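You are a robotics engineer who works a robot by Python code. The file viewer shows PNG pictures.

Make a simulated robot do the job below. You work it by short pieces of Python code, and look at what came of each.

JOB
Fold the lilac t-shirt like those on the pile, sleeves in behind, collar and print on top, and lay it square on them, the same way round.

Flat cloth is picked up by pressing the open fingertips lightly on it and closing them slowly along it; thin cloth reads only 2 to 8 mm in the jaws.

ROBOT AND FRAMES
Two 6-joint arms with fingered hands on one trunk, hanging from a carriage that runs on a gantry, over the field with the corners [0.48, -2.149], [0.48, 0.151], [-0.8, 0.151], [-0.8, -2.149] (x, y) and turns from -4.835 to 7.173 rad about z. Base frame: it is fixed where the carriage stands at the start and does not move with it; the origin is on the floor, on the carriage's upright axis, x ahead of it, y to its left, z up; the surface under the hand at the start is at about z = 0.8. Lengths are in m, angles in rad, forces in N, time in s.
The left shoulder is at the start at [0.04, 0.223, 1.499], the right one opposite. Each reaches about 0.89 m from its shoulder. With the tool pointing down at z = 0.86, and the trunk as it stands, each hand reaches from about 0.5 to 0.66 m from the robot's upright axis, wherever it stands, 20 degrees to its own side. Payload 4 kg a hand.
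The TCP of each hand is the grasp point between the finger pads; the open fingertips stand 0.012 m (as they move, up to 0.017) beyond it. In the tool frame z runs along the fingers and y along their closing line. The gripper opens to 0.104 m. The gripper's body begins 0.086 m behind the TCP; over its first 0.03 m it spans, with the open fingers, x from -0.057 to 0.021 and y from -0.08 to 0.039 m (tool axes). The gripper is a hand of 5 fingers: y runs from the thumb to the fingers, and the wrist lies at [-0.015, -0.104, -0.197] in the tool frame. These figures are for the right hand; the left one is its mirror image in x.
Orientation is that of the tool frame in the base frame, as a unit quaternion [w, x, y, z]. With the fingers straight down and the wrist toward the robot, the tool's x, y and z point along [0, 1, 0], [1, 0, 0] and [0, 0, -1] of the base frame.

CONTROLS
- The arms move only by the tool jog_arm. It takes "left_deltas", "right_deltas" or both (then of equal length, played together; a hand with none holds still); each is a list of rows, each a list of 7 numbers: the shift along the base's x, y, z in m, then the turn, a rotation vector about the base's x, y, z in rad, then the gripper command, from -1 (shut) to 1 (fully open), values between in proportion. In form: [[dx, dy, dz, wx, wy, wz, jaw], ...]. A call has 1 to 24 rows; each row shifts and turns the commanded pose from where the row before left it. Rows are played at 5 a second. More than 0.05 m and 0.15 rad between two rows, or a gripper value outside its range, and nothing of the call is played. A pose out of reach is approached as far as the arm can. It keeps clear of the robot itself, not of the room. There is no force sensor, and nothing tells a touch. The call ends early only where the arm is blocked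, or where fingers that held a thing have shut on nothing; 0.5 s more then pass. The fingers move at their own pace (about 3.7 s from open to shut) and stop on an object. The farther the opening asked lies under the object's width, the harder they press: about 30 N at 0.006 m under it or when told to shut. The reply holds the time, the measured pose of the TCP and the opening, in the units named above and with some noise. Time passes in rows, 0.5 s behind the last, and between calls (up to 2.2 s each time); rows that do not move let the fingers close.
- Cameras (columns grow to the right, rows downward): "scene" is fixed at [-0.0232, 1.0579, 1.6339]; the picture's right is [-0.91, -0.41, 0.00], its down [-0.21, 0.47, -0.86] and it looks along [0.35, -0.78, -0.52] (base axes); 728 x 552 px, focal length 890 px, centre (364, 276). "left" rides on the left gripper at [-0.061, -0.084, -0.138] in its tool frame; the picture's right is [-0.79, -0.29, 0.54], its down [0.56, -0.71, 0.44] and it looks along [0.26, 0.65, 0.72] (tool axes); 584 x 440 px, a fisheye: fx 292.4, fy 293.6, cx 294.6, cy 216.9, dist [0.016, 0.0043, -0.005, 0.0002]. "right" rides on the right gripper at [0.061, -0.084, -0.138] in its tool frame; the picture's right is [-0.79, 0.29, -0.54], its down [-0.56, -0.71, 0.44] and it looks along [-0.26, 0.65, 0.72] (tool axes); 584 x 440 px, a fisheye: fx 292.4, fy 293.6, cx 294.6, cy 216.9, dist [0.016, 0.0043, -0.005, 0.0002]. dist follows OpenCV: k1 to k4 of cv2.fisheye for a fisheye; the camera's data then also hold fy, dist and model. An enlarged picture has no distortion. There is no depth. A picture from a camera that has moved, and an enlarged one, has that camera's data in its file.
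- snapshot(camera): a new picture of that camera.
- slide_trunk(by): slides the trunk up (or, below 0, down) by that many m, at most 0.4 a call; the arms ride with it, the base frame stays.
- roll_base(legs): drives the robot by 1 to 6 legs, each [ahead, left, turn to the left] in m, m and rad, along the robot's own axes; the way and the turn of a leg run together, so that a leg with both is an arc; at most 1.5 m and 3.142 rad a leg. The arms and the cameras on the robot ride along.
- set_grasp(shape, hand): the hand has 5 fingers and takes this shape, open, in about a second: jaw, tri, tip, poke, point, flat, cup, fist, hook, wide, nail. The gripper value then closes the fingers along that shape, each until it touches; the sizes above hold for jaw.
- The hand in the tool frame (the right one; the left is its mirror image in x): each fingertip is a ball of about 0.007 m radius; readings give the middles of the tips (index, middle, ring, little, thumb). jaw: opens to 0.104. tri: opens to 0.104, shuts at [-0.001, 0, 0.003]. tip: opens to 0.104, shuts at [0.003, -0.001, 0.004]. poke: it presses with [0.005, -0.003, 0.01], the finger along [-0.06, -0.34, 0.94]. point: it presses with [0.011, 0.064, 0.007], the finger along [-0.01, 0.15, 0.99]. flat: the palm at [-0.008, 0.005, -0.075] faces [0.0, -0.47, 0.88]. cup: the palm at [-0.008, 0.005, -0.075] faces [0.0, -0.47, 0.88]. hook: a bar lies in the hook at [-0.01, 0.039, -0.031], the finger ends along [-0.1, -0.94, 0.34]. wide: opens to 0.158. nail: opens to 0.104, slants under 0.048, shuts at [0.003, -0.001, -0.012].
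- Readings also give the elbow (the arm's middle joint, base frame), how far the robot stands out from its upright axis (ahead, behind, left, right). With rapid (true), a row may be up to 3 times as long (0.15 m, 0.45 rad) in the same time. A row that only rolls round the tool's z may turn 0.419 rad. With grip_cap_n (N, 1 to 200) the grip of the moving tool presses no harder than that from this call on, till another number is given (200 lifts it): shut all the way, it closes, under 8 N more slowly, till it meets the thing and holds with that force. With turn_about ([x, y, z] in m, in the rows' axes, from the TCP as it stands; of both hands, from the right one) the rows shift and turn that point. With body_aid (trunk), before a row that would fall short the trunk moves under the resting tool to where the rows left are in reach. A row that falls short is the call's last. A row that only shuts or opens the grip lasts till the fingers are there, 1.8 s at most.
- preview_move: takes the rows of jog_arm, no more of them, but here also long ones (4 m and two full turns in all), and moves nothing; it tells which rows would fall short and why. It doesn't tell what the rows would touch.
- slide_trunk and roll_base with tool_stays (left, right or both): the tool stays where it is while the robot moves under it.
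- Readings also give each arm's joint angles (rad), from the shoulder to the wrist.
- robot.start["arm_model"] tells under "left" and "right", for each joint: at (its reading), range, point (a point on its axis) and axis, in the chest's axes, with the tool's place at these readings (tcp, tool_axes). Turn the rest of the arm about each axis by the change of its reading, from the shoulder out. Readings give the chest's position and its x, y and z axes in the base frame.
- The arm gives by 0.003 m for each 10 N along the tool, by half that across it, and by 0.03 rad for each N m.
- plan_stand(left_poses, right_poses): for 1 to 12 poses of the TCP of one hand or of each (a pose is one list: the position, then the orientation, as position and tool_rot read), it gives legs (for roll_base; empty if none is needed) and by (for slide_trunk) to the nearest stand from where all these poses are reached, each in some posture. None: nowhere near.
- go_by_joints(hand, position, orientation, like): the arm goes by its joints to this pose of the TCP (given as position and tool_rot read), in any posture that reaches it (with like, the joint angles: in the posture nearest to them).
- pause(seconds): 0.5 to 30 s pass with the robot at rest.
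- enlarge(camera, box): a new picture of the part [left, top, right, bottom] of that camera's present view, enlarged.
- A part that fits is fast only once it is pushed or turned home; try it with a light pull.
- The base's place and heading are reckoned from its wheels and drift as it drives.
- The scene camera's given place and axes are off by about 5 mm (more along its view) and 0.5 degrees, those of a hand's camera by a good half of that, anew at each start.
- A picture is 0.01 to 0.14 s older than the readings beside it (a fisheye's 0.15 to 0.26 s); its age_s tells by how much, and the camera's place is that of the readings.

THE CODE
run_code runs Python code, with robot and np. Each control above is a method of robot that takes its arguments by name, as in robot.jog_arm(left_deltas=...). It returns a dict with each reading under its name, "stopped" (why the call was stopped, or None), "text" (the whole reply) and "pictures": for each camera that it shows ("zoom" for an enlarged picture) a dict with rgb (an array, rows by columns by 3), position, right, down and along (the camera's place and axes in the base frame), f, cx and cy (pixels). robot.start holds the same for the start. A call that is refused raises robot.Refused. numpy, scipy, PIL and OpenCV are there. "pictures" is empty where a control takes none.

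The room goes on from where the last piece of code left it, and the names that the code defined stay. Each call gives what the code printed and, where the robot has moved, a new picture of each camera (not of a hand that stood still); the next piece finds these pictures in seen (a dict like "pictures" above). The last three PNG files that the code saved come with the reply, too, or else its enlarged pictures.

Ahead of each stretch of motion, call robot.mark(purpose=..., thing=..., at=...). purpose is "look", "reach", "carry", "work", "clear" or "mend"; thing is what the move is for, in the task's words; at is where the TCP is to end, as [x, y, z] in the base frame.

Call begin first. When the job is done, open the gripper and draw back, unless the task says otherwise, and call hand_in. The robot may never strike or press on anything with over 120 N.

Request:
begin()

```text
The code runs in /workdir/runs/start0.
time_s: 0.0
left_position: [0.3631, 0.4633, 1.0479]
left_tool_rot: [0.001, 0.707, 0.707, 0.001]
left_width: 0.1035
left_shape: jaw
left_fingertips: [[-0.0114, 0.0582, 0.0025], [0.0101, 0.0591, 0.0044], [0.0302, 0.0592, -0.0001], [0.0551, 0.0547, -0.0176], [-0.0003, -0.0596, 0.0021]]
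left_joint angles: [-0.696, 1.133, 0.0, 2.032, 0.375, -0.592, 0.806]
left_elbow: [-0.03, 0.535, 1.368]
right_position: [0.5923, -0.425, 1.1172]
right_tool_rot: [0.0, 0.708, 0.706, 0.0]
right_width: 0.1038
right_shape: jaw
right_fingertips: [[0.0118, 0.058, 0.0025], [-0.0107, 0.0591, 0.0038], [-0.0314, 0.0591, 0.0], [-0.055, 0.055, -0.0174], [0.0001, -0.0584, 0.0021]]
right_joint angles: [0.407, 0.417, 0.0, 1.553, 0.417, -1.316, -0.005]
right_elbow: [0.192, -0.363, 1.222]
trunk travel left (down, up): [-0.672, 0.128]
robot x, y, heading: [-0.0014, 0.0016, 0.003]
stands out: [0.67, 0.1, 0.61, 0.49]
chest position: [0.0, -0.0, 1.4994]
chest axes: [[1.0, 0.0, 0.0], [0.0, 1.0, 0.0], [0.0, 0.0, 1.0]]
at 0 s; pictures: scene, right, left
```

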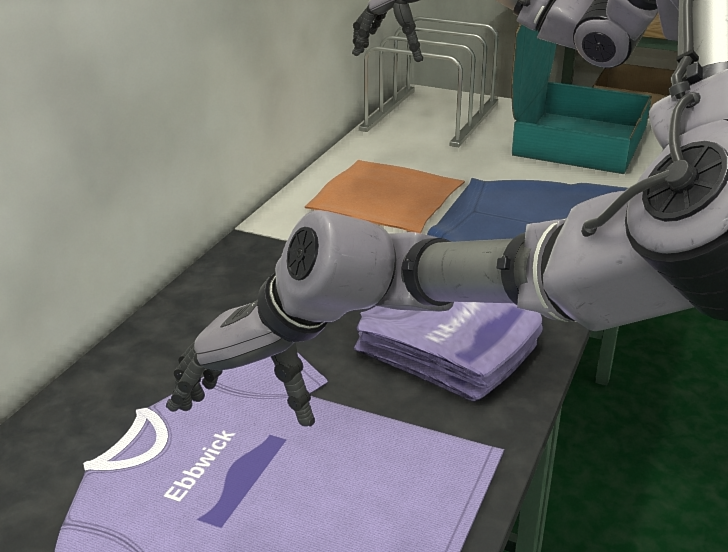

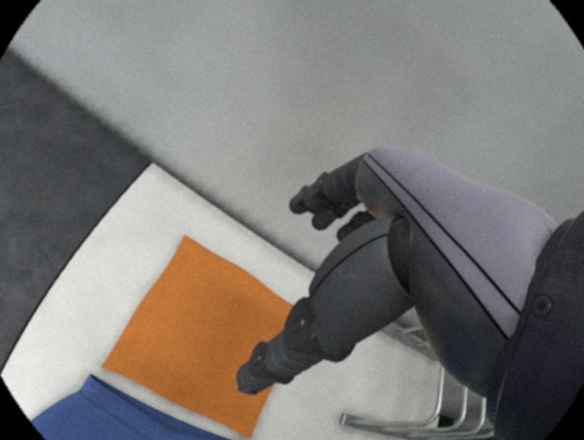

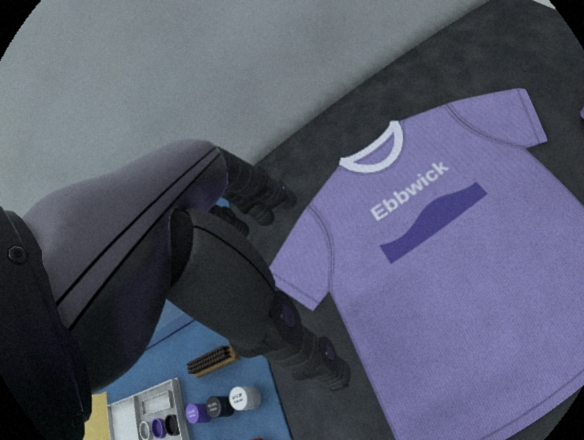

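```python
import json, os
print(os.getcwd())
s=robot.start
for k,v in s.items():
    if k=='pictures':
        for c,p in v.items():
            print(c,{kk:(vv if kk!='rgb' else vv.shape) for kk,vv in p.items()})
    else: print(k,v)
r=robot.enlarge(camera='scene',box=[330,270,570,420])
print(r['text'])
```

```text
/workdir/runs/start0
stopped None
text time_s: 0.0
left_position: [0.3631, 0.4633, 1.0479]
left_tool_rot: [0.001, 0.707, 0.707, 0.001]
left_width: 0.1035
left_shape: jaw
left_fingertips: [[-0.0114, 0.0582, 0.0025], [0.0101, 0.0591, 0.0044], [0.0302, 0.0592, -0.0001], [0.0551, 0.0547, -0.0176], [-0.0003, -0.0596, 0.0021]]
left_joint angles: [-0.696, 1.133, 0.0, 2.032, 0.375, -0.592, 0.806]
left_elbow: [-0.03, 0.535, 1.368]
right_position: [0.5923, -0.425, 1.1172]
right_tool_rot: [0.0, 0.708, 0.706, 0.0]
right_width: 0.1038
right_shape: jaw
right_fingertips: [[0.0118, 0.058, 0.0025], [-0.0107, 0.0591, 0.0038], [-0.0314, 0.0591, 0.0], [-0.055, 0.055, -0.0174], [0.0001, -0.0584, 0.0021]]
right_joint angles: [0.407, 0.417, 0.0, 1.553, 0.417, -1.316, -0.005]
right_elbow: [0.192, -0.363, 1.222]
trunk travel left (down, up): [-0.672, 0.128]
robot x, y, heading: [-0.0014, 0.0016, 0.003]
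stands out: [0.67, 0.1, 0.61, 0.49]
chest position: [0.0, -0.0, 1.4994]
chest axes: [[1.0, 0.0, 0.0], [0.0, 1.0, 0.0], [0.0, 0.0, 1.0]]
time_s 0.0
left_position [0.3631, 0.4633, 1.0479]
left_tool_rot [0.001, 0.707, 0.707, 0.001]
left_width 0.1035
left_shape jaw
left_fingertips [[-0.0114, 0.0582, 0.0025], [0.0101, 0.0591, 0.0044], [0.0302, 0.0592, -0.0001], [0.0551, 0.0547, -0.0176], [-0.0003, -0.0596, 0.0021]]
left_joint angles [-0.696, 1.133, 0.0, 2.032, 0.375, -0.592, 0.806]
left_elbow [-0.03, 0.535, 1.368]
right_position [0.5923, -0.425, 1.1172]
right_tool_rot [0.0, 0.708, 0.706, 0.0]
right_width 0.1038
right_shape jaw
right_fingertips [[0.0118, 0.058, 0.0025], [-0.0107, 0.0591, 0.0038], [-0.0314, 0.0591, 0.0], [-0.055, 0.055, -0.0174], [0.0001, -0.0584, 0.0021]]
right_joint angles [0.407, 0.417, 0.0, 1.553, 0.417, -1.316, -0.005]
right_elbow [0.192, -0.363, 1.222]
trunk travel left (down, up) [-0.672, 0.128]
robot x, y, heading [-0.0014, 0.0016, 0.003]
stands out [0.67, 0.1, 0.61, 0.49]
chest position [0.0, -0.0, 1.4994]
chest axes [[1.0, 0.0, 0.0], [0.0, 1.0, 0.0], [0.0, 0.0, 1.0]]
scene {'position': array([-0.0232,  1.0579,  1.6339]), 'right': array([-0.9102, -0.4142,  0.    ]), 'down': array([-0.2145,  0.4714, -0.8554]), 'along': array([ 0.3543, -0.7786, -0.5179]), 'f': 890.4, 'cx': 364.0, 'cy': 276.0, 'age_s': 0.038, 'rgb': (552, 728, 3)}
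right {'position': array([ 0.5076, -0.3642,  1.2542]), 'right': array([ 0.2872, -0.7888,  0.5434]), 'down': array([-0.7073, -0.5572, -0.4349]), 'along': array([ 0.6458, -0.2594, -0.718 ]), 'f': 292.4, 'cx': 294.6, 'cy': 216.9, 'fy': 293.6, 'dist': array([ 0.016 ,  0.0043, -0.005 ,  0.0002]), 'model': 'fisheye', 'age_s': 0.195, 'rgb': (440, 584, 3)}
left {'position': array([0.2792, 0.4009, 1.1856]), 'right': array([-0.2879, -0.7891, -0.5427]), 'down': array([-0.706 ,  0.5577, -0.4364]), 'along': array([ 0.6471,  0.2576, -0.7177]), 'f': 292.4, 'cx': 294.6, 'cy': 216.9, 'fy': 293.6, 'dist': array([ 0.016 ,  0.0043, -0.005 ,  0.0002]), 'model': 'fisheye', 'age_s': 0.224, 'rgb': (440, 584, 3)}
arm_model {'left': {'at': [-0.69586, 1.13307, 0.0, 2.03121, 0.37577, -0.59202, 0.80704], 'range': [[-1.15192, 2.96706], [-0.40143, 2.56563], [0.0, 0.0], [0.03491, 2.51327], [-2.86234, 2.86234], [-2.00713, 2.00713], [-3.00197, 3.00197]], 'point': [[0.04, 0.1524, 0.0], [0.04, 0.223, 0.0], [0.0119, 0.3165, -0.0336], [-0.0303, 0.5347, -0.1313], [0.0526, 0.5195, -0.1912], [0.2584, 0.4782, -0.2543], [0.2915, 0.4782, -0.2982]], 'axis': [[0.0, -1.0, 0.0], [0.7675, 0.0, -0.641], [0.0, 0.0, 0.0], [-0.5806, -0.4238, -0.6952], [-0.8083, 0.4025, 0.4297], [-0.5759, -0.692, -0.4352], [-0.6026, -0.0004, 0.798]], 'slides': [False, False, False, False, False, False, False], 'tcp': [0.363, 0.4633, -0.4514], 'tool_axes': [[-0.0007, 1.0, 0.0], [1.0, 0.0007, 0.001], [0.001, 0.0, -1.0]]}, 'right': {'at': [0.40684, 0.41783, 0.0, 1.55369, 0.41766, -1.31615, -0.00576], 'range': [[-1.15192, 2.96706], [-0.40143, 2.56563], [0.0, 0.0], [0.03491, 2.51327], [-2.86234, 2.86234], [-2.00713, 2.00713], [-3.00197, 3.00197]], 'point': [[0.04, -0.1523, 0.0], [0.04, -0.223, 0.0], [0.0773, -0.2649, -0.0866], [0.1923, -0.3626,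 -0.2769], [0.2941, -0.3756, -0.2648], [0.4878, -0.4396, -0.1848], [0.521, -0.4397, -0.2288]], 'axis': [[0.0, -1.0, 0.0], [-0.9184, 0.0, -0.3957], [0.0, 0.0, 0.0], [-0.1606, -0.914, 0.3727], [0.9244, -0.0069, 0.3813], [-0.0064, -1.0, -0.0026], [0.6019, -0.0018, -0.7986]], 'slides': [False, False, False, False, False, False, False], 'tcp': [0.5923, -0.425, -0.3821], 'tool_axes': [[0.0019, 1.0, -0.0009], [1.0, -0.0019, 0.0001], [0.0001, -0.0009, -1.0]]}}
3.03 times; it has an f, cx and cy of its own
at 0 s; pictures: 002_zoom.png
```

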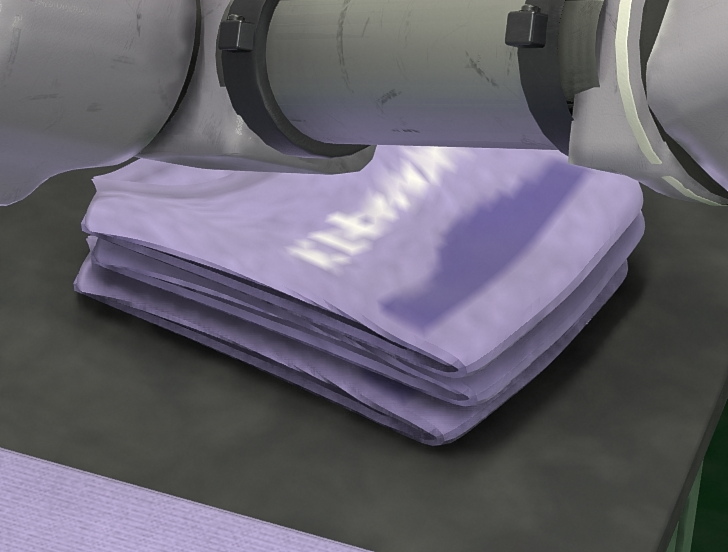

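```python
import cv2
from PIL import Image, ImageDraw
def proj(p,P):
    P=np.asarray(P,float); sh=P.shape[:-1]; P=P.reshape(-1,3)
    d=P-np.array(p['position'])
    x=d@np.array(p['right']); y=d@np.array(p['down']); z=d@np.array(p['along'])
    if p.get('model')=='fisheye':
        r=np.hypot(x,y); th=np.arctan2(r,z); k=p['dist']
        td=th*(1+k[0]*th**2+k[1]*th**4+k[2]*th**6+k[3]*th**8)
        u=p['f']*td*x/np.maximum(r,1e-9)+p['cx']; v=p['fy']*td*y/np.maximum(r,1e-9)+p['cy']
        u[th>1.4]=-999
    else:
        u=p['f']*x/z+p['cx']; v=p.get('fy',p['f'])*y/z+p['cy']; u[z<=0]=-999
    return np.stack([u,v],-1).reshape(*sh,2)
def ray(p,u,v):
    a=(u-p['cx'])/p['f']; b=(v-p['cy'])/p.get('fy',p['f'])
    if p.get('model')=='fisheye':
        td=np.hypot(a,b); k=p['dist']; th=td
        for _ in range(20): th=td/(1+k[0]*th**2+k[1]*th**4+k[2]*th**6+k[3]*th**8)
        d=np.array([np.sin(th)*a/td,np.sin(th)*b/td,np.cos(th)])
    else: d=np.array([a,b,1.]); d/=np.linalg.norm(d)
    return d[0]*np.array(p['right'])+d[1]*np.array(p['down'])+d[2]*np.array(p['along'])
def bp(p,u,v,z=0.8):
    d=ray(p,u,v); o=np.array(p['position']); return o+d*(z-o[2])/d[2]
def tri(*obs):
    A=np.zeros((3,3));b=np.zeros(3)
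    for p,u,v in obs:
        d=ray(p,u,v);M=np.eye(3)-np.outer(d,d);A+=M;b+=M@np.array(p['position'])
    X=np.linalg.solve(A,b)
    return X,[np.round(proj(p,X)-[u,v],1) for p,u,v in obs]
def ortho(p,xr=(0.1,0.9),yr=(-0.4,0.9),z=0.8,res=0.00125,name=None,grid=0.1):
    xs=np.arange(xr[1],xr[0],-res); ys=np.arange(yr[1],yr[0],-res)
    X,Y=np.meshgrid(xs,ys,indexing='ij')
    uv=proj(p,np.stack([X,Y,np.full_like(X,z)],-1)).astype(np.float32)
    im=cv2.remap(np.ascontiguousarray(p['rgb']),uv[...,0],uv[...,1],cv2.INTER_CUBIC)
    I=Image.fromarray(im);D=ImageDraw.Draw(I,'RGBA')
    if grid:
        for x in np.arange(np.ceil(xr[0]/grid)*grid,xr[1],grid):
            r=(xr[1]-x)/res;D.line([(0,r),(I.width,r)],fill=(255,255,0,70));D.text((2,r),f'{x:.2f}',fill=(255,255,0))
        for y in np.arange(np.ceil(yr[0]/grid)*grid,yr[1],grid):
            c=(yr[1]-y)/res;D.line([(c,0),(c,I.height)],fill=(255,255,0,70));D.text((c+2,2),f'{y:.2f}',fill=(255,255,0))
    if name: I.save(name)
    return I
P0=robot.start['pictures']
ortho(P0['scene'],name='o_scene.png');ortho(P0['left'],name='o_left.png')
Image.fromarray(P0['left']['rgb']).resize((1168,880),Image.BICUBIC).save('l2.png')
```

```text
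at 0 s; pictures: o_scene.png, o_left.png, l2.png
```

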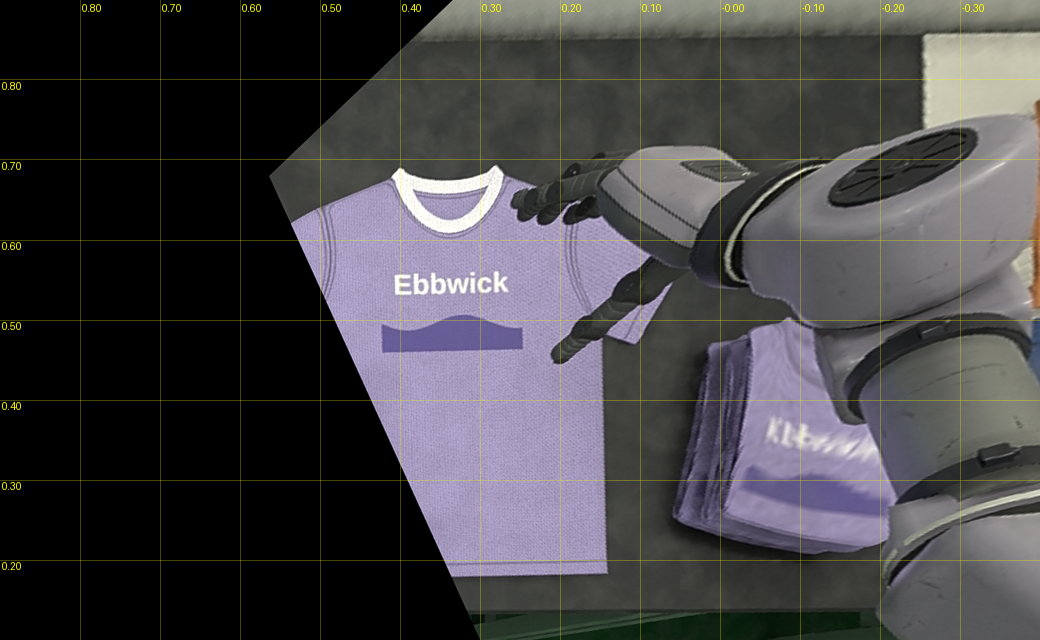

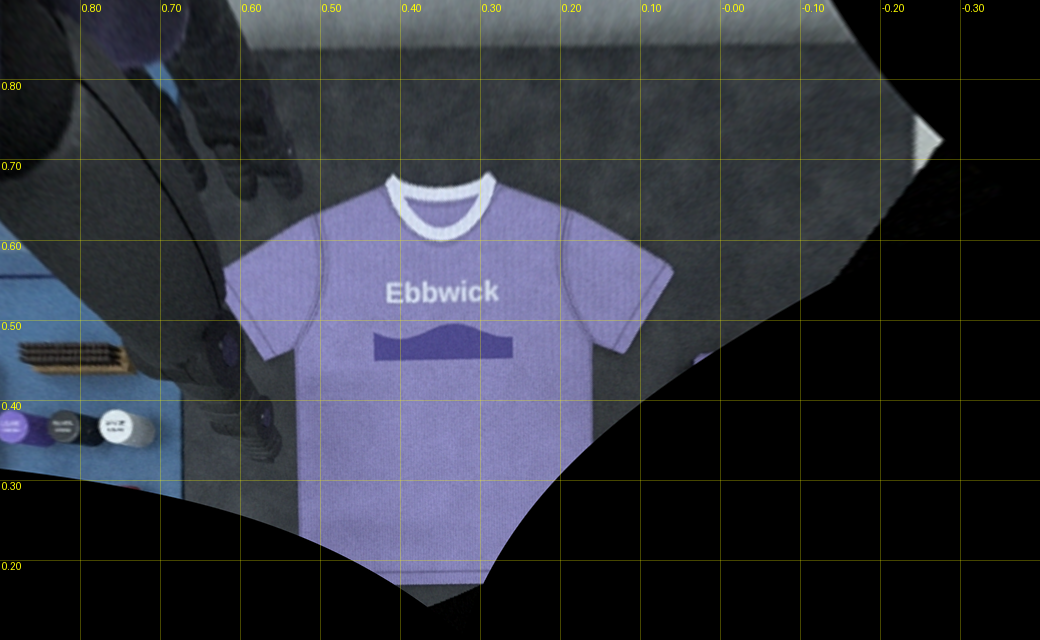

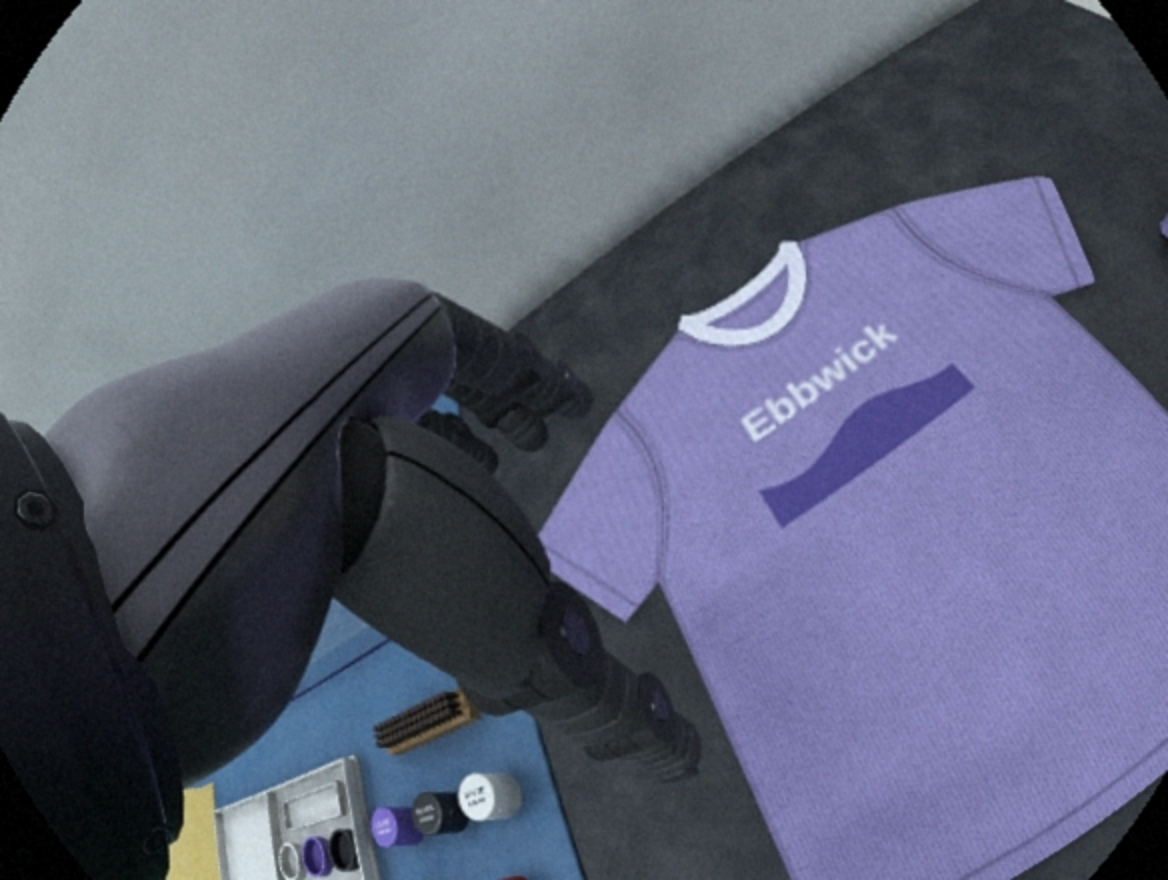

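```python
Z1=robot.enlarge(camera='scene',box=[60,380,220,500])['pictures']['zoom']
Z2=robot.enlarge(camera='scene',box=[420,400,560,506])['pictures']['zoom']
Z3=robot.enlarge(camera='scene',box=[345,290,505,411])['pictures']['zoom']
print({k:v for k,v in Z1.items() if k!='rgb'})
```

```text
{'position': array([-0.0232,  1.0579,  1.6339]), 'right': array([-0.9102, -0.4142,  0.    ]), 'down': array([-0.2145,  0.4714, -0.8554]), 'along': array([ 0.3543, -0.7786, -0.5179]), 'f': 4051.5, 'cx': 1383.2, 'cy': -470.2, 'age_s': 0.038}
at 0 s; pictures: 003_zoom.png, 004_zoom.png, 005_zoom.png
```

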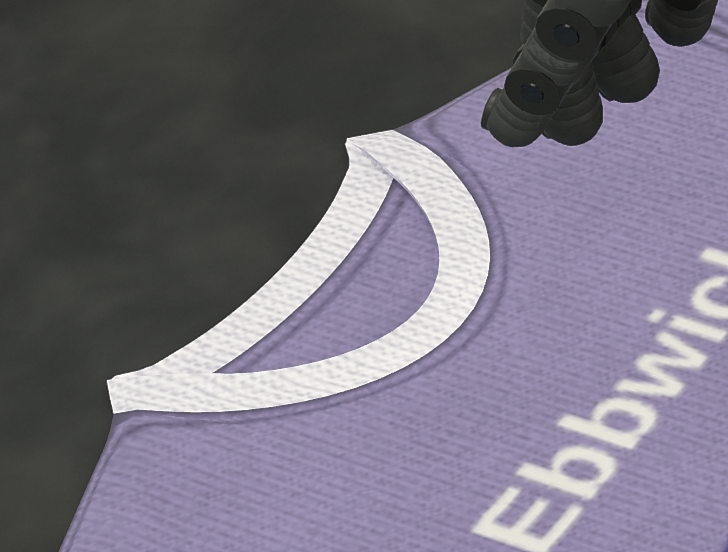

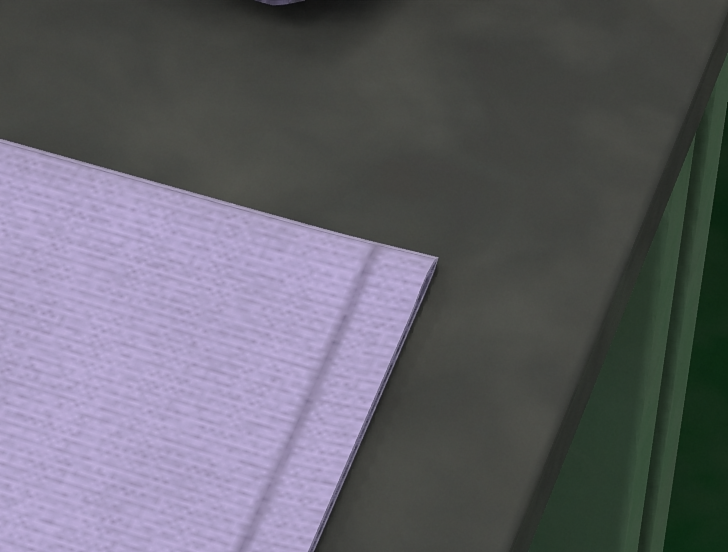

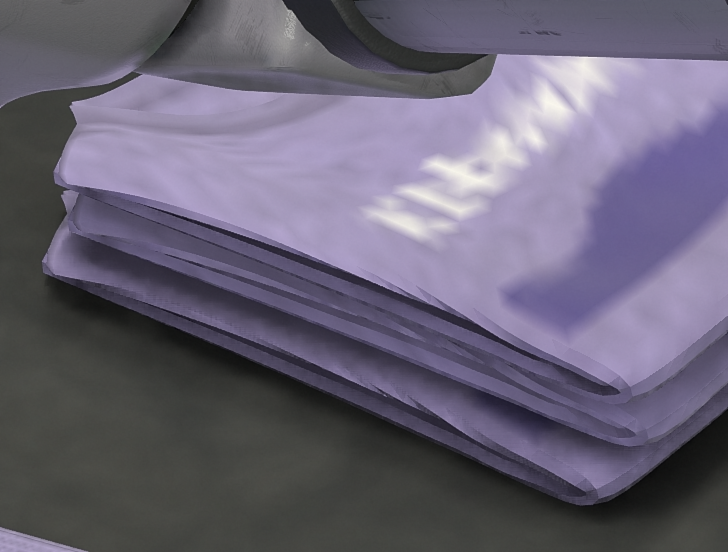

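```python
from scipy.spatial.transform import Rotation as Rot
from scipy.optimize import least_squares
AM=robot.start['arm_model']
def fk(hand,q):
    m=AM[hand]; R=np.eye(3); t=np.zeros(3); pts=[]
    for i in range(7):
        a=np.array(m['axis'][i]); p=np.array(m['point'][i])
        pts.append(R@p+t)
        if np.linalg.norm(a)<.5: continue
        Ri=Rot.from_rotvec(a/np.linalg.norm(a)*(q[i]-m['at'][i])).as_matrix()
        t=R@(p-Ri@p)+t; R=R@Ri
    return R@np.array(m['tcp'])+t, R@np.array(m['tool_axes']).T, np.array(pts)
def Rz(a): return Rot.from_rotvec([0,0,a]).as_matrix()
R_DOWN=np.array([[0,1,0],[1,0,0],[0,0,-1.]]).T
IDX=[0,1,3,4,5,6]
def ik(hand,pos,R,stand,q0=None):
    # stand: x,y,heading,chest z
    c=np.array([stand[0],stand[1],stand[3]]); H=Rz(stand[2])
    pl=H.T@(np.array(pos)-c); Rl=H.T@R
    rg=np.array(AM[hand]['range'])[IDX]
    q0=np.array(AM[hand]['at'] if q0 is None else q0)
    def f(v):
        q=np.zeros(7);q[IDX]=v;p,Rr,_=fk(hand,q)
        return np.r_[p-pl,0.2*Rot.from_matrix(Rr@Rl.T).as_rotvec()]
    s=least_squares(f,np.clip(q0[IDX],rg[:,0]+1e-3,rg[:,1]-1e-3),bounds=(rg[:,0],rg[:,1]))
    q=np.zeros(7);q[IDX]=s.x;_,_,pts=fk(hand,q)
    mar=np.min(np.minimum(s.x-rg[:,0],rg[:,1]-s.x))
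    return q,np.linalg.norm(s.fun),mar,(H@pts.T).T+c
def q2R(q): return Rot.from_quat([q[1],q[2],q[3],q[0]]).as_matrix()
def R2q(R): x=Rot.from_matrix(R).as_quat(); return [x[3],x[0],x[1],x[2]]
np.set_printoptions(precision=3,suppress=True,linewidth=150)
L=P0['left'];S=P0['scene']
lm={'collarL':((681/2-.25,319/2-.25),None),'collarR':((783/2,242/2),None),'bandLL':((782/2,527/2),None),'bandLR':((975/2,386/2),None),
'sleeveR_tip':((1050/2,177/2),None),'sleeveR_low':((1094/2,282/2),None),'pitR':((1054/2,295/2),None),'pitL':((660/2,584/2),None),'sleeveL_low':((629/2,621/2),None),'sleeveL_tip':((540/2,537/2),None)}
for k,(uv,_) in lm.items(): print(k,bp(L,*uv,0.803))
print(tri((L,782/2,527/2),(S,222,528)));print(tri((L,975/2,386/2),(S,286,439)));print(tri((L,1094/2,282/2),(S,327,382)))
print(tri((L,681/2,319/2),(Z1,108,381)));print(tri((L,783/2,242/2),(Z1,347,140)))
print('hemR',bp(Z2,438,258,0.803))
for u,v in [(45,272),(590,503)]: print('pile',bp(Z3,u,v,0.805))
for z in (.85,.86,.87): print(z,bp(Z3,56,180,z),bp(Z3,625,392,z))
```

```text
collarL [0.676 0.412 0.803]
collarR [0.679 0.29  0.803]
bandLL [0.448 0.432 0.803]
bandLR [0.451 0.26  0.803]
sleeveR_tip [0.558 0.06  0.803]
sleeveR_low [0.456 0.124 0.803]
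pitR [0.469 0.159 0.803]
pitL [0.46  0.531 0.803]
sleeveL_low [0.447 0.565 0.803]
sleeveL_tip [0.558 0.617 0.803]
(array([0.448, 0.432, 0.811]), [array([-1.6, -1.8]), array([2.4, 1.3])])
(array([0.448, 0.267, 0.82 ]), [array([-2.3, -2.1]), array([3. , 1.2])])
(array([0.446, 0.147, 0.834]), [array([-2.4, -1.5]), array([2.7, 0.6])])
(array([0.676, 0.411, 0.808]), [array([-1.1, -2.2]), array([ 8.7, 13.1])])
(array([0.684, 0.289, 0.804]), [array([-0.9, -1.9]), array([ 6.2, 10.5])])
hemR [0.182 0.145 0.803]
pile [0.464 0.022 0.805]
pile [0.251 0.064 0.805]
0.85 [0.456 0.029 0.85 ] [0.244 0.061 0.85 ]
0.86 [0.45  0.042 0.86 ] [0.241 0.074 0.86 ]
0.87 [0.444 0.055 0.87 ] [0.237 0.087 0.87 ]
at 0 s; pictures: none, as the robot has not moved
```

```python
def Rt(yaw,pitch=0,roll=0):
    # yaw about z ; pitch about the hand's sideways axis (positive: fingers lean forward)
    return Rz(yaw)@Rot.from_rotvec([0,-pitch,0]).as_matrix()@Rot.from_rotvec([roll,0,0]).as_matrix()@R_DOWN
def test(stand,verbose=False,yaw=np.pi/2):
    out={}
    for hand,x in (('left',0.20),('right',0.635)):
        q=None;res=[]
        for y,z in [(0.45,0.81),(0.27,1.01),(0.47,0.815),(0.24,0.81),(0.44,1.01)]:
            q,e,m,pts=ik(hand,[x,y,z],Rt(yaw),stand,q);res.append((e,m,pts[3][0],pts[3][2]))
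            if verbose: print(hand,y,z,q,round(e,4),round(m,2),'elbow',pts[3],'wrist',pts[5])
        res=np.array(res);out[hand]=(res[:,0].max().round(3),res[:,1].min().round(2),res[:,2].max().round(2))
    return out
for st in [(0.42,-0.1,np.pi/2,1.5),(0.42,-0.1,np.pi/2,1.4),(0.42,-0.05,np.pi/2,1.45),(0.38,-0.1,np.pi/2,1.42),(0.3,-0.1,1.3,1.42),(0.2,-0.05,1.05,1.42),(0.1,0.0,0.8,1.42),(0.0,0.1,0.5,1.42)]:
    print(st,test(st))
test((0.4,-0.1,np.pi/2,1.42),True)
```

```text
(0.42, -0.1, 1.5707963267948966, 1.5) {'left': (np.float64(0.0), np.float64(0.16), np.float64(0.28)), 'right': (np.float64(0.0), np.float64(0.14), np.float64(0.61))}
(0.42, -0.1, 1.5707963267948966, 1.4) {'left': (np.float64(0.0), np.float64(0.06), np.float64(0.31)), 'right': (np.float64(0.0), np.float64(0.03), np.float64(0.6))}
(0.42, -0.05, 1.5707963267948966, 1.45) {'left': (np.float64(0.0), np.float64(0.06), np.float64(0.31)), 'right': (np.float64(0.0), np.float64(0.02), np.float64(0.6))}
(0.38, -0.1, 1.5707963267948966, 1.42) {'left': (np.float64(0.018), np.float64(0.0), np.float64(0.29)), 'right': (np.float64(0.0), np.float64(0.17), np.float64(0.59))}
(0.3, -0.1, 1.3, 1.42) {'left': (np.float64(0.032), np.float64(0.0), np.float64(0.21)), 'right': (np.float64(0.0), np.float64(0.24), np.float64(0.55))}
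(0.2, -0.05, 1.05, 1.42) {'left': (np.float64(0.078), np.float64(0.0), np.float64(0.14)), 'right': (np.float64(0.16), np.float64(0.0), np.float64(0.61))}
(0.1, 0.0, 0.8, 1.42) {'left': (np.float64(0.123), np.float64(0.0), np.float64(0.06)), 'right': (np.float64(0.062), np.float64(0.0), np.float64(0.51))}
(0.0, 0.1, 0.5, 1.42) {'left': (np.float64(0.178), np.float64(0.0), np.float64(-0.01)), 'right': (np.float64(0.103), np.float64(0.12), np.float64(0.38))}
left 0.45 0.81 [ 0.224 -0.141  0.     1.143 -0.194 -0.727  0.088] 0.0 0.26 elbow [0.225 0.045 1.095] wrist [0.185 0.346 1.007]
left 0.27 1.01 [-0.221 -0.401  0.     2.313 -0.244 -1.418 -0.271] 0.0046 0.0 elbow [ 0.311 -0.1    1.104] wrist [0.178 0.167 1.207]
left 0.47 0.815 [ 0.287 -0.136  0.     1.072 -0.194 -0.72   0.098] 0.0 0.27 elbow [0.224 0.065 1.102] wrist [0.185 0.366 1.012]
left 0.24 0.81 [-0.387 -0.227  0.     1.769 -0.173 -0.733 -0.067] 0.0 0.17 elbow [ 0.254 -0.159  1.098] wrist [0.185 0.136 1.007]
left 0.44 1.01 [ 0.234 -0.233  0.     1.792 -0.217 -1.376 -0.052] 0.0 0.17 elbow [0.256 0.047 1.101] wrist [0.185 0.336 1.207]
right 0.45 0.81 [ 0.223 -0.072  0.     1.162 -0.097 -0.741  0.042] 0.0 0.33 elbow [0.598 0.046 1.092] wrist [0.65  0.346 1.007]
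right 0.27 1.01 [-0.229 -0.23   0.     2.334 -0.148 -1.448 -0.16 ] 0.0 0.17 elbow [ 0.544 -0.106  1.087] wrist [0.65  0.166 1.207]
right 0.47 0.815 [ 0.286 -0.069  0.     1.09  -0.097 -0.733  0.048] 0.0 0.33 elbow [0.599 0.066 1.099] wrist [0.65  0.366 1.012]
right 0.24 0.81 [-0.389 -0.116  0.     1.785 -0.087 -0.75  -0.036] 0.0 0.29 elbow [ 0.583 -0.161  1.092] wrist [0.65  0.136 1.007]
right 0.44 1.01 [ 0.233 -0.119  0.     1.812 -0.11  -1.398 -0.029] 0.0 0.28 elbow [0.582 0.048 1.095] wrist [0.65  0.336 1.207]
at 0 s; pictures: none, as the robot has not moved
```

```python
from scipy.spatial.transform import Slerp
last=dict(robot.start)
CMD={h:[np.array(last[h+'_position']),q2R(last[h+'_tool_rot']),1.0] for h in ('left','right')}
def jaw(w): return float(np.clip(2*w/0.104-1,-1,1))
def rows_for(h,poses):
    p,R,_=CMD[h];rows=[]
    for P,Rn,g in poses:
        rows.append([*map(float,np.array(P)-p),*map(float,Rot.from_matrix(Rn@R.T).as_rotvec()),float(g)]);p,R=np.array(P,float),Rn
    return rows
def seg(a,b,n,ease=True):
    out=[];sl=Slerp([0,1],Rot.from_matrix(np.stack([a[1],b[1]])))
    for i in range(1,n+1):
        s=i/n
        if ease: s=0.5*s+0.5*(0.5-0.5*np.cos(np.pi*s))
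        out.append([np.array(a[0])*(1-s)+np.array(b[0])*s,sl(min(s,1)).as_matrix(),a[2]*(1-s)+b[2]*s])
    return out
def show(r,tips=False):
    print('t',r['time_s'],'stopped',r['stopped'])
    for h in ('left','right'):
        print(h,np.array(r[h+'_position']).round(4).tolist(),'cmd',CMD[h][0].round(4).tolist(),'w',r[h+'_width'],'rot err',Rot.from_matrix(q2R(r[h+'_tool_rot'])@CMD[h][1].T).as_rotvec().round(3))
        if tips: print('   ',r[h+'_fingertips'])
def go(left=None,right=None,preview=False,**kw):
    global last
    a={}
    if left: a['left_deltas']=rows_for('left',left)
    if right: a['right_deltas']=rows_for('right',right)
    if preview:
        r=robot.preview_move(**a);print(r['text']);return r
    r=robot.jog_arm(**a,**kw);last=r
    if left: CMD['left']=[np.array(left[-1][0],float),left[-1][1],left[-1][2]]
    if right: CMD['right']=[np.array(right[-1][0],float),right[-1][1],right[-1][2]]
    return r
g=jaw(0.066)
Lp=seg(CMD['left'],[[0.45,0.215,1.04],R_DOWN,g],9);Rp=seg(CMD['right'],[[0.45,-0.215,1.04],R_DOWN,g],9)
go(Lp+[[[0.58,0.215,0.81],R_DOWN,g],[[0.40,0.215,1.02],R_DOWN,g],[[0.35,0.215,0.81],R_DOWN,g],[[0.56,0.215,1.02],R_DOWN,g]],Rp+[[[0.58,-0.215,0.81],R_DOWN,g],[[0.40,-0.215,1.02],R_DOWN,g],[[0.35,-0.215,0.81],R_DOWN,g],[[0.56,-0.215,1.02],R_DOWN,g]],preview=True)
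robot.mark(purpose='reach',thing='lilac t-shirt',at=[0.45,0.215,1.04])
r=go(Lp,Rp);show(r,True);print(r['text'])
```

```text
left hand would fall short: row 9, 11, 12 (row 9: the arm would meet the robot's body; short by 0.006 m and 0.0 rad; another posture of the arm reaches the last pose; with body_aid the robot looks for a place from which the rows are in reach)
right hand would fall short: row 9, 11, 12 (row 9: the arm would meet the robot's body; short by 0.008 m and 0.0 rad; another posture of the arm reaches the last pose; with body_aid the robot looks for a place from which the rows are in reach)
left fingertips at the last pose, as now bent (base frame): [[0.618, 0.204, 1.017], [0.619, 0.225, 1.016], [0.619, 0.246, 1.02], [0.615, 0.27, 1.038], [0.501, 0.215, 1.018]]
right fingertips at the last pose, as now bent (base frame): [[0.618, -0.204, 1.017], [0.619, -0.225, 1.016], [0.619, -0.246, 1.02], [0.615, -0.27, 1.038], [0.501, -0.215, 1.018]]
t 2.3 stopped None
left [0.448, 0.2197, 1.0403] cmd [0.45, 0.215, 1.04] w 0.0635 rot err [0.    0.003 0.003]
    [[-0.008, 0.038, 0.0045], [0.0095, 0.0388, 0.0034], [0.0291, 0.041, 0.0001], [0.052, 0.0403, -0.0119], [0.0, -0.0369, 0.0037]]
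right [0.4542, -0.2213, 1.0422] cmd [0.45, -0.215, 1.04] w 0.0605 rot err [-0.003 -0.    -0.003]
    [[0.0096, 0.0369, 0.0039], [-0.01, 0.0391, 0.0038], [-0.0288, 0.0406, 0.0002], [-0.0507, 0.0381, -0.0112], [0.0, -0.0361, 0.0027]]
time_s: 2.3
left_position: [0.448, 0.2197, 1.0403]
left_tool_rot: [-0.001, 0.706, 0.708, -0.001]
left_width: 0.0635
left_shape: jaw
left_fingertips: [[-0.008, 0.038, 0.0045], [0.0095, 0.0388, 0.0034], [0.0291, 0.041, 0.0001], [0.052, 0.0403, -0.0119], [0.0, -0.0369, 0.0037]]
left_joint angles: [-0.063, -0.209, 0.0, 1.998, -0.166, -1.283, -0.087]
left_elbow: [0.049, 0.152, 1.161]
left hand out of reach, approached as far as the arm can: row 9 (row 9: the arm would meet the robot's body; short by 0.006 m and 0.0 rad)
right_position: [0.4542, -0.2213, 1.0422]
right_tool_rot: [0.001, 0.708, 0.706, -0.001]
right_width: 0.0605
right_shape: jaw
right_fingertips: [[0.0096, 0.0369, 0.0039], [-0.01, 0.0391, 0.0038], [-0.0288, 0.0406, 0.0002], [-0.0507, 0.0381, -0.0112], [0.0, -0.0361, 0.0027]]
right_joint angles: [-0.045, -0.202, 0.0, 1.986, -0.164, -1.286, -0.084]
right_elbow: [0.055, -0.154, 1.161]
right hand out of reach, approached as far as the arm can: row 9 (row 9: the arm would meet the robot's body; short by 0.008 m and 0.0 rad)
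left joints allow a turn about the tool's z of: [1.745, 0.0]
right joints allow a turn about the tool's z of: [0.0, -1.745]
trunk travel left (down, up): [-0.672, 0.128]
robot x, y, heading: [-0.0014, 0.0016, 0.003]
stands out: [0.52, 0.09, 0.29, 0.29]
chest position: [0.0001, -0.0, 1.4994]
chest axes: [[1.0, 0.0, 0.0001], [0.0, 1.0, 0.0], [-0.0001, 0.0, 1.0]]
at 2 s; pictures: scene, right, left
```

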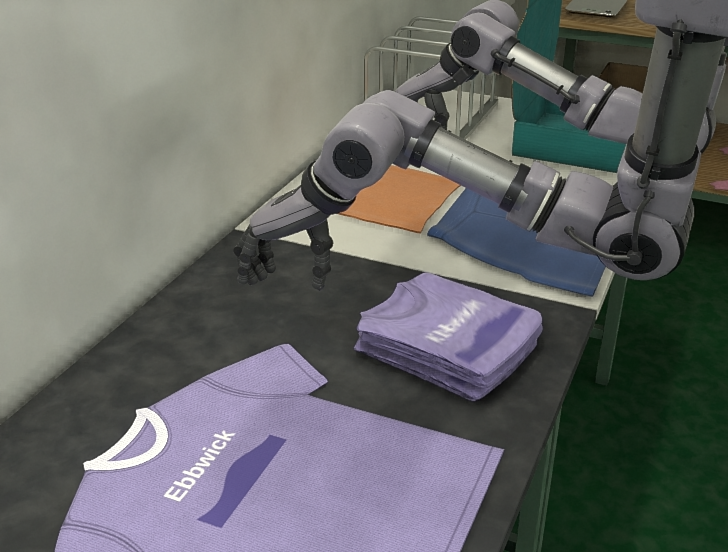

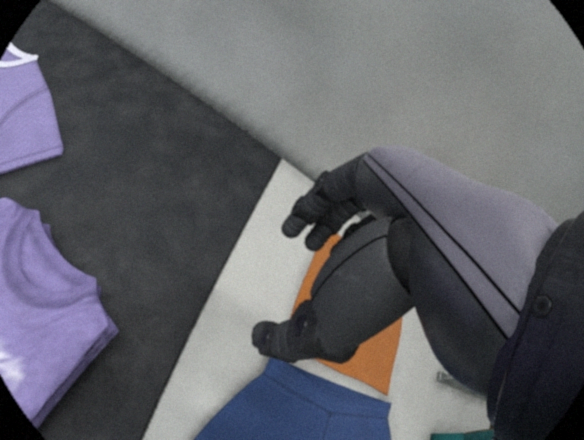

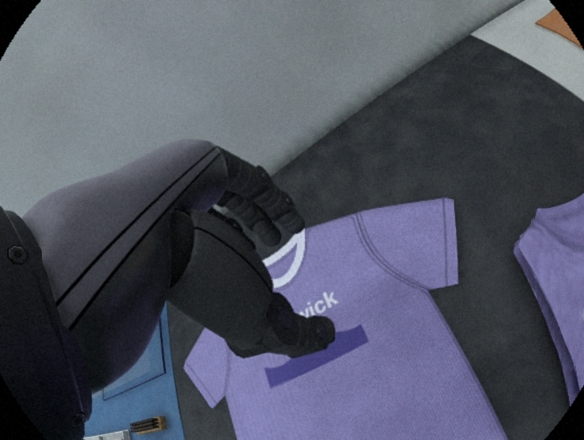

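```python
for h in ('left','right'): CMD[h][0]=np.array(last[h+'_position'])
P1={c:robot.snapshot(camera=c)['pictures'][c] for c in ('scene','left','right')}
ZP=robot.enlarge(camera='scene',box=[345,255,555,414])['pictures']['zoom']
Image.fromarray(ZP['rgb']).save('zp.png')
def up(p,box,k,name):
    I=Image.fromarray(p['rgb']).crop(box).resize(((box[2]-box[0])*k,(box[3]-box[1])*k),Image.BICUBIC);I.save(name)
ortho(ZP,xr=(0.15,0.55),yr=(-0.25,0.15),z=0.855,res=0.0005,name='op.png',grid=0.05)
a=ortho(P1['left'],xr=(0.3,0.9),yr=(-0.3,0.7),z=0.803);b=ortho(P1['right'],xr=(0.3,0.9),yr=(-0.3,0.7),z=0.803)
I=Image.new('RGB',(a.width,a.height*2));I.paste(a,(0,0));I.paste(b,(0,a.height));I.save('olr.png')
```

```text
at 2 s; pictures: zp.png, op.png, olr.png
```

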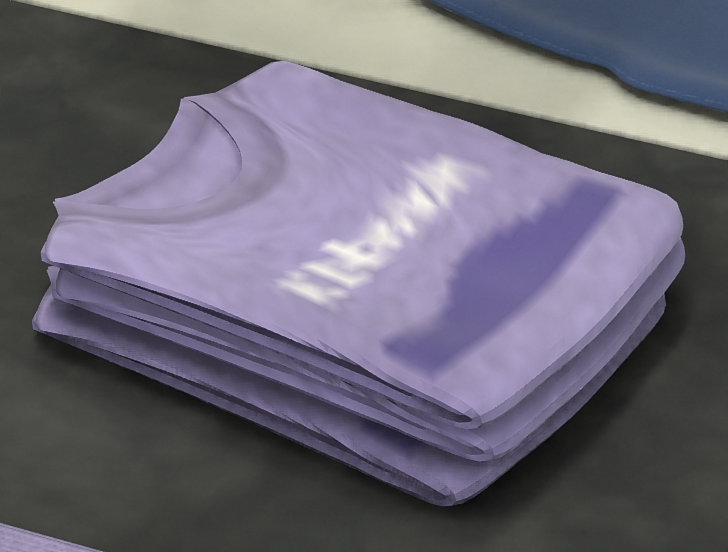

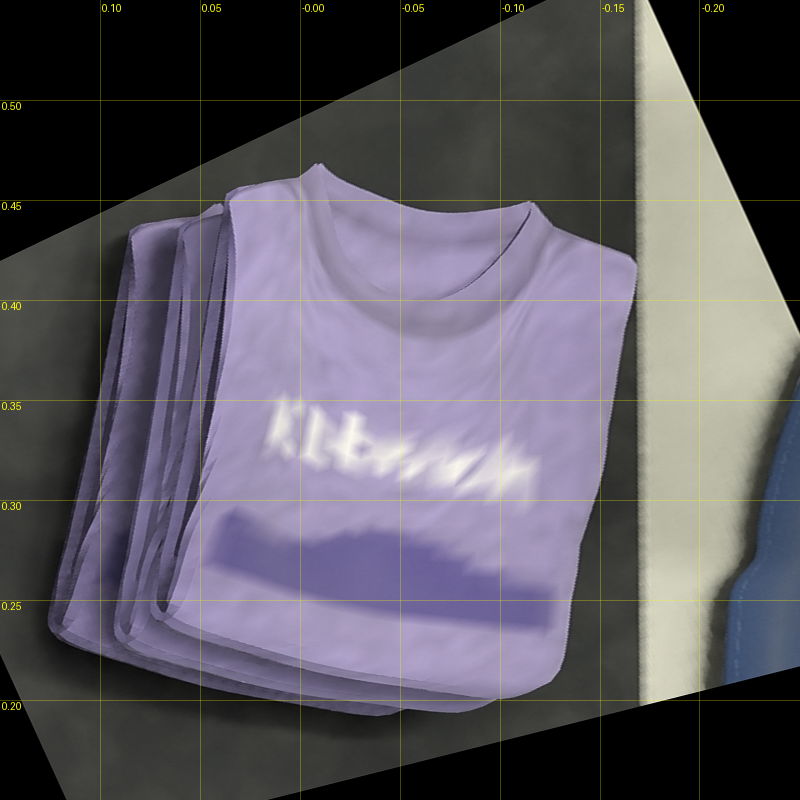

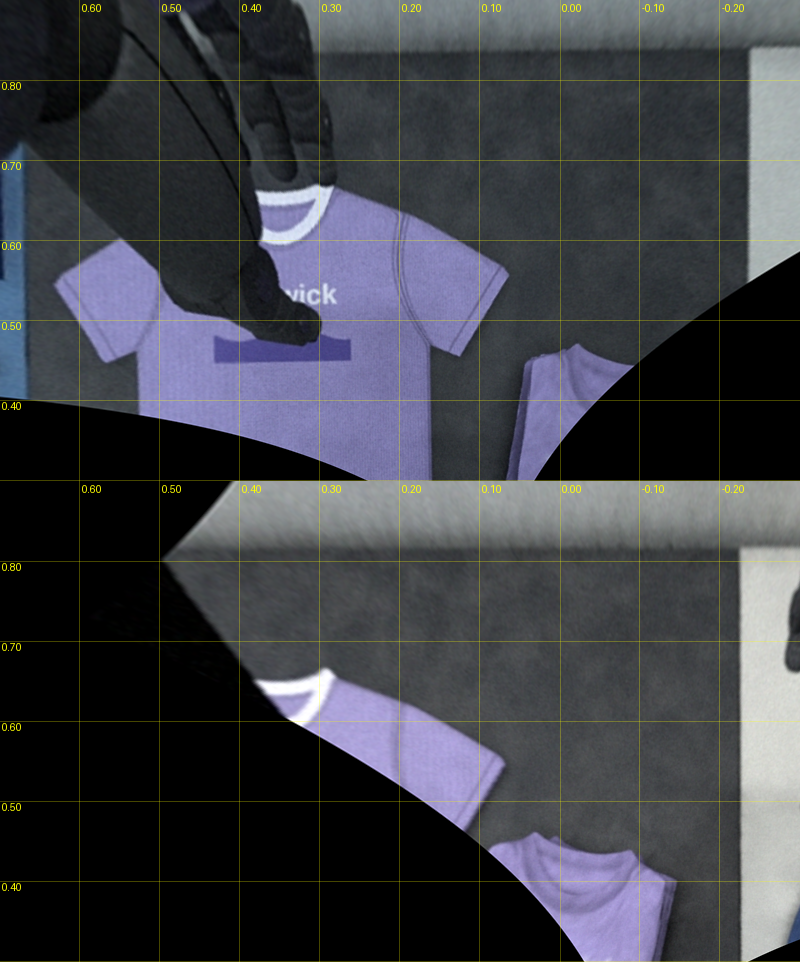

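```python
ZL=robot.enlarge(camera='left',box=[400,160,584,300])['pictures']['zoom']
ZR=robot.enlarge(camera='right',box=[0,30,160,350])['pictures']['zoom']
ZS=robot.enlarge(camera='scene',box=[240,290,400,411])['pictures']['zoom']
for z in (ZL,ZR,ZS): print(z['rgb'].shape,{k:v for k,v in z.items() if k!='rgb'})
```

```text
(584, 584, 3) {'position': array([0.365, 0.158, 1.178]), 'right': array([-0.288, -0.79 , -0.542]), 'down': array([-0.707,  0.557, -0.435]), 'along': array([ 0.645,  0.258, -0.719]), 'f': 500.8, 'cx': -188.6, 'cy': 255.2, 'age_s': 0.22}
(584, 584, 3) {'position': array([ 0.369, -0.16 ,  1.179]), 'right': array([ 0.287, -0.788,  0.544]), 'down': array([-0.707, -0.558, -0.435]), 'along': array([ 0.646, -0.26 , -0.717]), 'f': 199.7, 'cx': 428.1, 'cy': 428.1, 'age_s': 0.191}
(552, 728, 3) {'position': array([-0.023,  1.058,  1.634]), 'right': array([-0.91 , -0.414,  0.   ]), 'down': array([-0.214,  0.471, -0.855]), 'along': array([ 0.354, -0.779, -0.518]), 'f': 4051.5, 'cx': 564.2, 'cy': -63.0, 'age_s': 0.034}
at 2 s; pictures: 013_zoom.png, 014_zoom.png, 015_zoom.png
```

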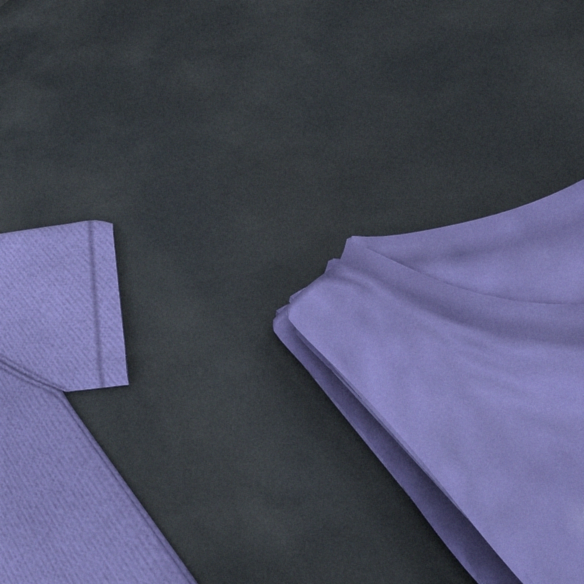

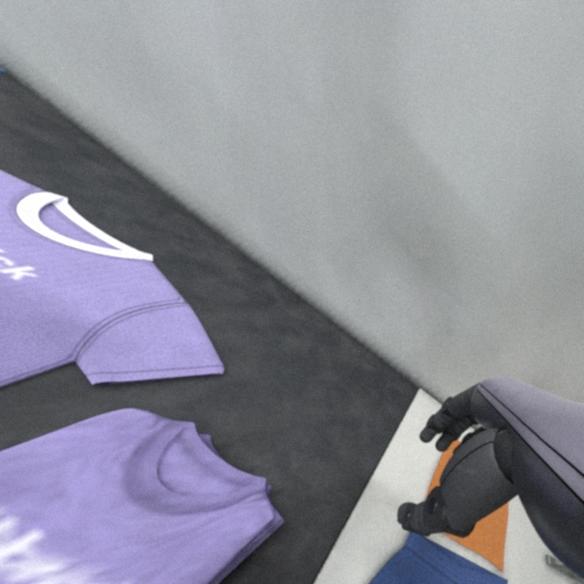

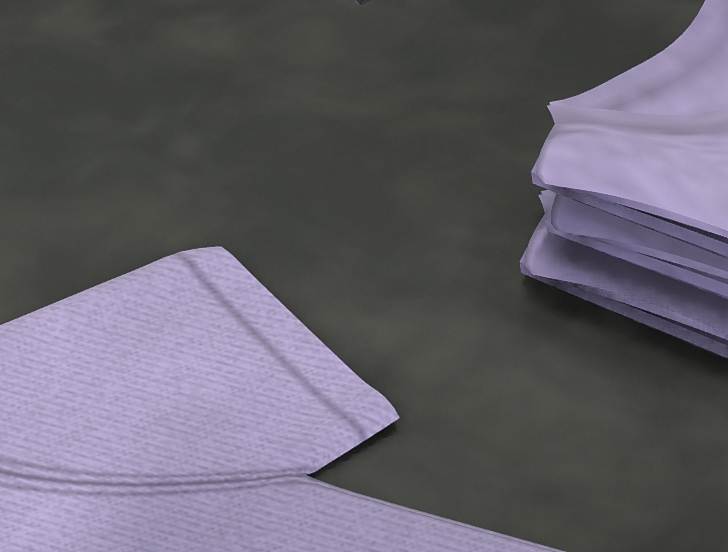

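```python
def corr(p,e):
    q=dict(p);C=np.stack([p['right'],p['down'],p['along']],1)
    C2=C@Rot.from_rotvec(e[3:]).as_matrix()
    q['position']=np.array(p['position'])+C@e[:3];q['right'],q['down'],q['along']=C2.T
    return q
OBS=[ # name, camera, picture, u, v
('tip','left',ZL,112,223),('tip','right',ZR,223.5,373),('tip','scene',ZS,223,247),('tip','left',P0['left'],525,88.7),
('low','left',ZL,128,385),('low','right',ZR,92,384),('low','scene',ZS,399,418),('low','left',P0['left'],547,141),
('pit','left',ZL,64,391.5),('pit','right',ZR,75,361),('pit','scene',ZS,307,475),('pit','left',P0['left'],527,147.3),
('pcl','left',ZL,352,236),('pcl','right',ZR,194,422),('pcl','scene',ZS,549,102),
('pcr','right',ZR,266,478),('pcr','scene',ZP,183,98),
('colR','right',ZR,153,256),('colR','scene',Z1,347,140),('colR','left',P0['left'],391.3,120.8),
('colL','right',ZR,67,198),('colL','scene',Z1,108,381),('colL','left',P0['left'],340.5,159),
('bLL','left',P0['left'],390.7,263.3),('bLL','scene',P0['scene'],222,528),('bLL','left',P1['left'],270.5,388),
('bLR','left',P0['left'],487.2,192.8),('bLR','scene',P0['scene'],286,439),('bLR','left',P1['left'],368,341.5),
('corner','left',P1['left'],471,35),('corner','right',P1['right'],282,158),('corner','right',P0['right'],152.5,163),('corner','scene',P0['scene'],235,229.5),
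]
names=sorted({o[0] for o in OBS});cams=['scene','left','right']
def ba():
    X0=[tri(*[(o[2],o[3],o[4]) for o in OBS if o[0]==n])[0] for n in names]
    def f(v):
        E=dict(zip(cams,v[:18].reshape(3,6)));X=dict(zip(names,v[18:].reshape(-1,3)));r=[]
        for n,c,p,u,w in OBS: r+=list((proj(corr(p,E[c]),X[n])-[u,w])/max(1.0,p['f']/1200))
        for c in cams:
            k=1 if c=='scene' else .6
            r+=list(E[c][:3]/(0.005*k))+list(E[c][3:]/(0.0087*k))
        zs=[X[n][2] for n in ('tip','pit','colR','colL','bLL','bLR')]
        r+=list((np.array(zs)-np.mean(zs))/0.001)
        return np.array(r)
    s=least_squares(f,np.r_[np.zeros(18),np.ravel(X0)])
    cov=np.linalg.inv(s.jac.T@s.jac);sd=np.sqrt(np.diag(cov))[18:].reshape(-1,3)
    E=dict(zip(cams,s.x[:18].reshape(3,6)));X=dict(zip(names,s.x[18:].reshape(-1,3)))
    for n,d in zip(names,sd): print(n,X[n].round(4).tolist(),d.round(4).tolist())
    print({c:E[c].round(4).tolist() for c in cams});print(s.fun[:2*len(OBS)].round(1))
    return E,X
E,X=ba()
```

```text
bLL [0.4454, 0.4346, 0.8037] [0.0027, 0.0027, 0.0028]
bLR [0.4483, 0.2649, 0.8043] [0.0026, 0.0026, 0.0028]
colL [0.6725, 0.4129, 0.8034] [0.0031, 0.0028, 0.0028]
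colR [0.6744, 0.2952, 0.8033] [0.003, 0.0027, 0.0028]
corner [0.8284, -0.2286, 0.8008] [0.0037, 0.003, 0.0037]
low [0.4513, 0.1303, 0.8061] [0.0025, 0.0024, 0.0028]
pcl [0.4537, 0.006, 0.8529] [0.0024, 0.0023, 0.0029]
pcr [0.434, -0.0985, 0.8521] [0.0025, 0.0025, 0.0035]
pit [0.4662, 0.1649, 0.804] [0.0025, 0.0024, 0.0027]
tip [0.5518, 0.0684, 0.8043] [0.0026, 0.0025, 0.0028]
{'scene': [0.0023, 0.0022, 0.0005, -0.0077, 0.0034, 0.0049], 'left': [-0.0006, 0.0016, 0.0012, -0.0032, -0.0008, 0.0051], 'right': [0.0027, -0.0007, -0.0003, 0.0047, 0.0019, 0.0045]}
[ 0.7  0.3 -0.1  0.4 -1.5  0.   0.1  0.1 -0.2  0.   0.1 -0.   0.1  0.3  0.5 -0.4 -0.4  0.3  0.4  0.1  1.  -0.3 -0.6  0.1 -0.  -0.2 -0.2  0.1  0.1
  0.2 -0.   0.  -0.  -0.   0.1 -0.6  0.3 -0.5 -0.4  0.4 -0.2 -0.2 -0.  -0.   0.2 -0.7  0.3  0.2 -0.1 -0.2 -0.4 -0.   0.   0.1  0.3  0.8  0.1 -0.7
 -0.2  0.5  0.5  0.4 -0.2 -0.5  0.1 -0.1]
at 2 s; pictures: none, as the robot has not moved
```

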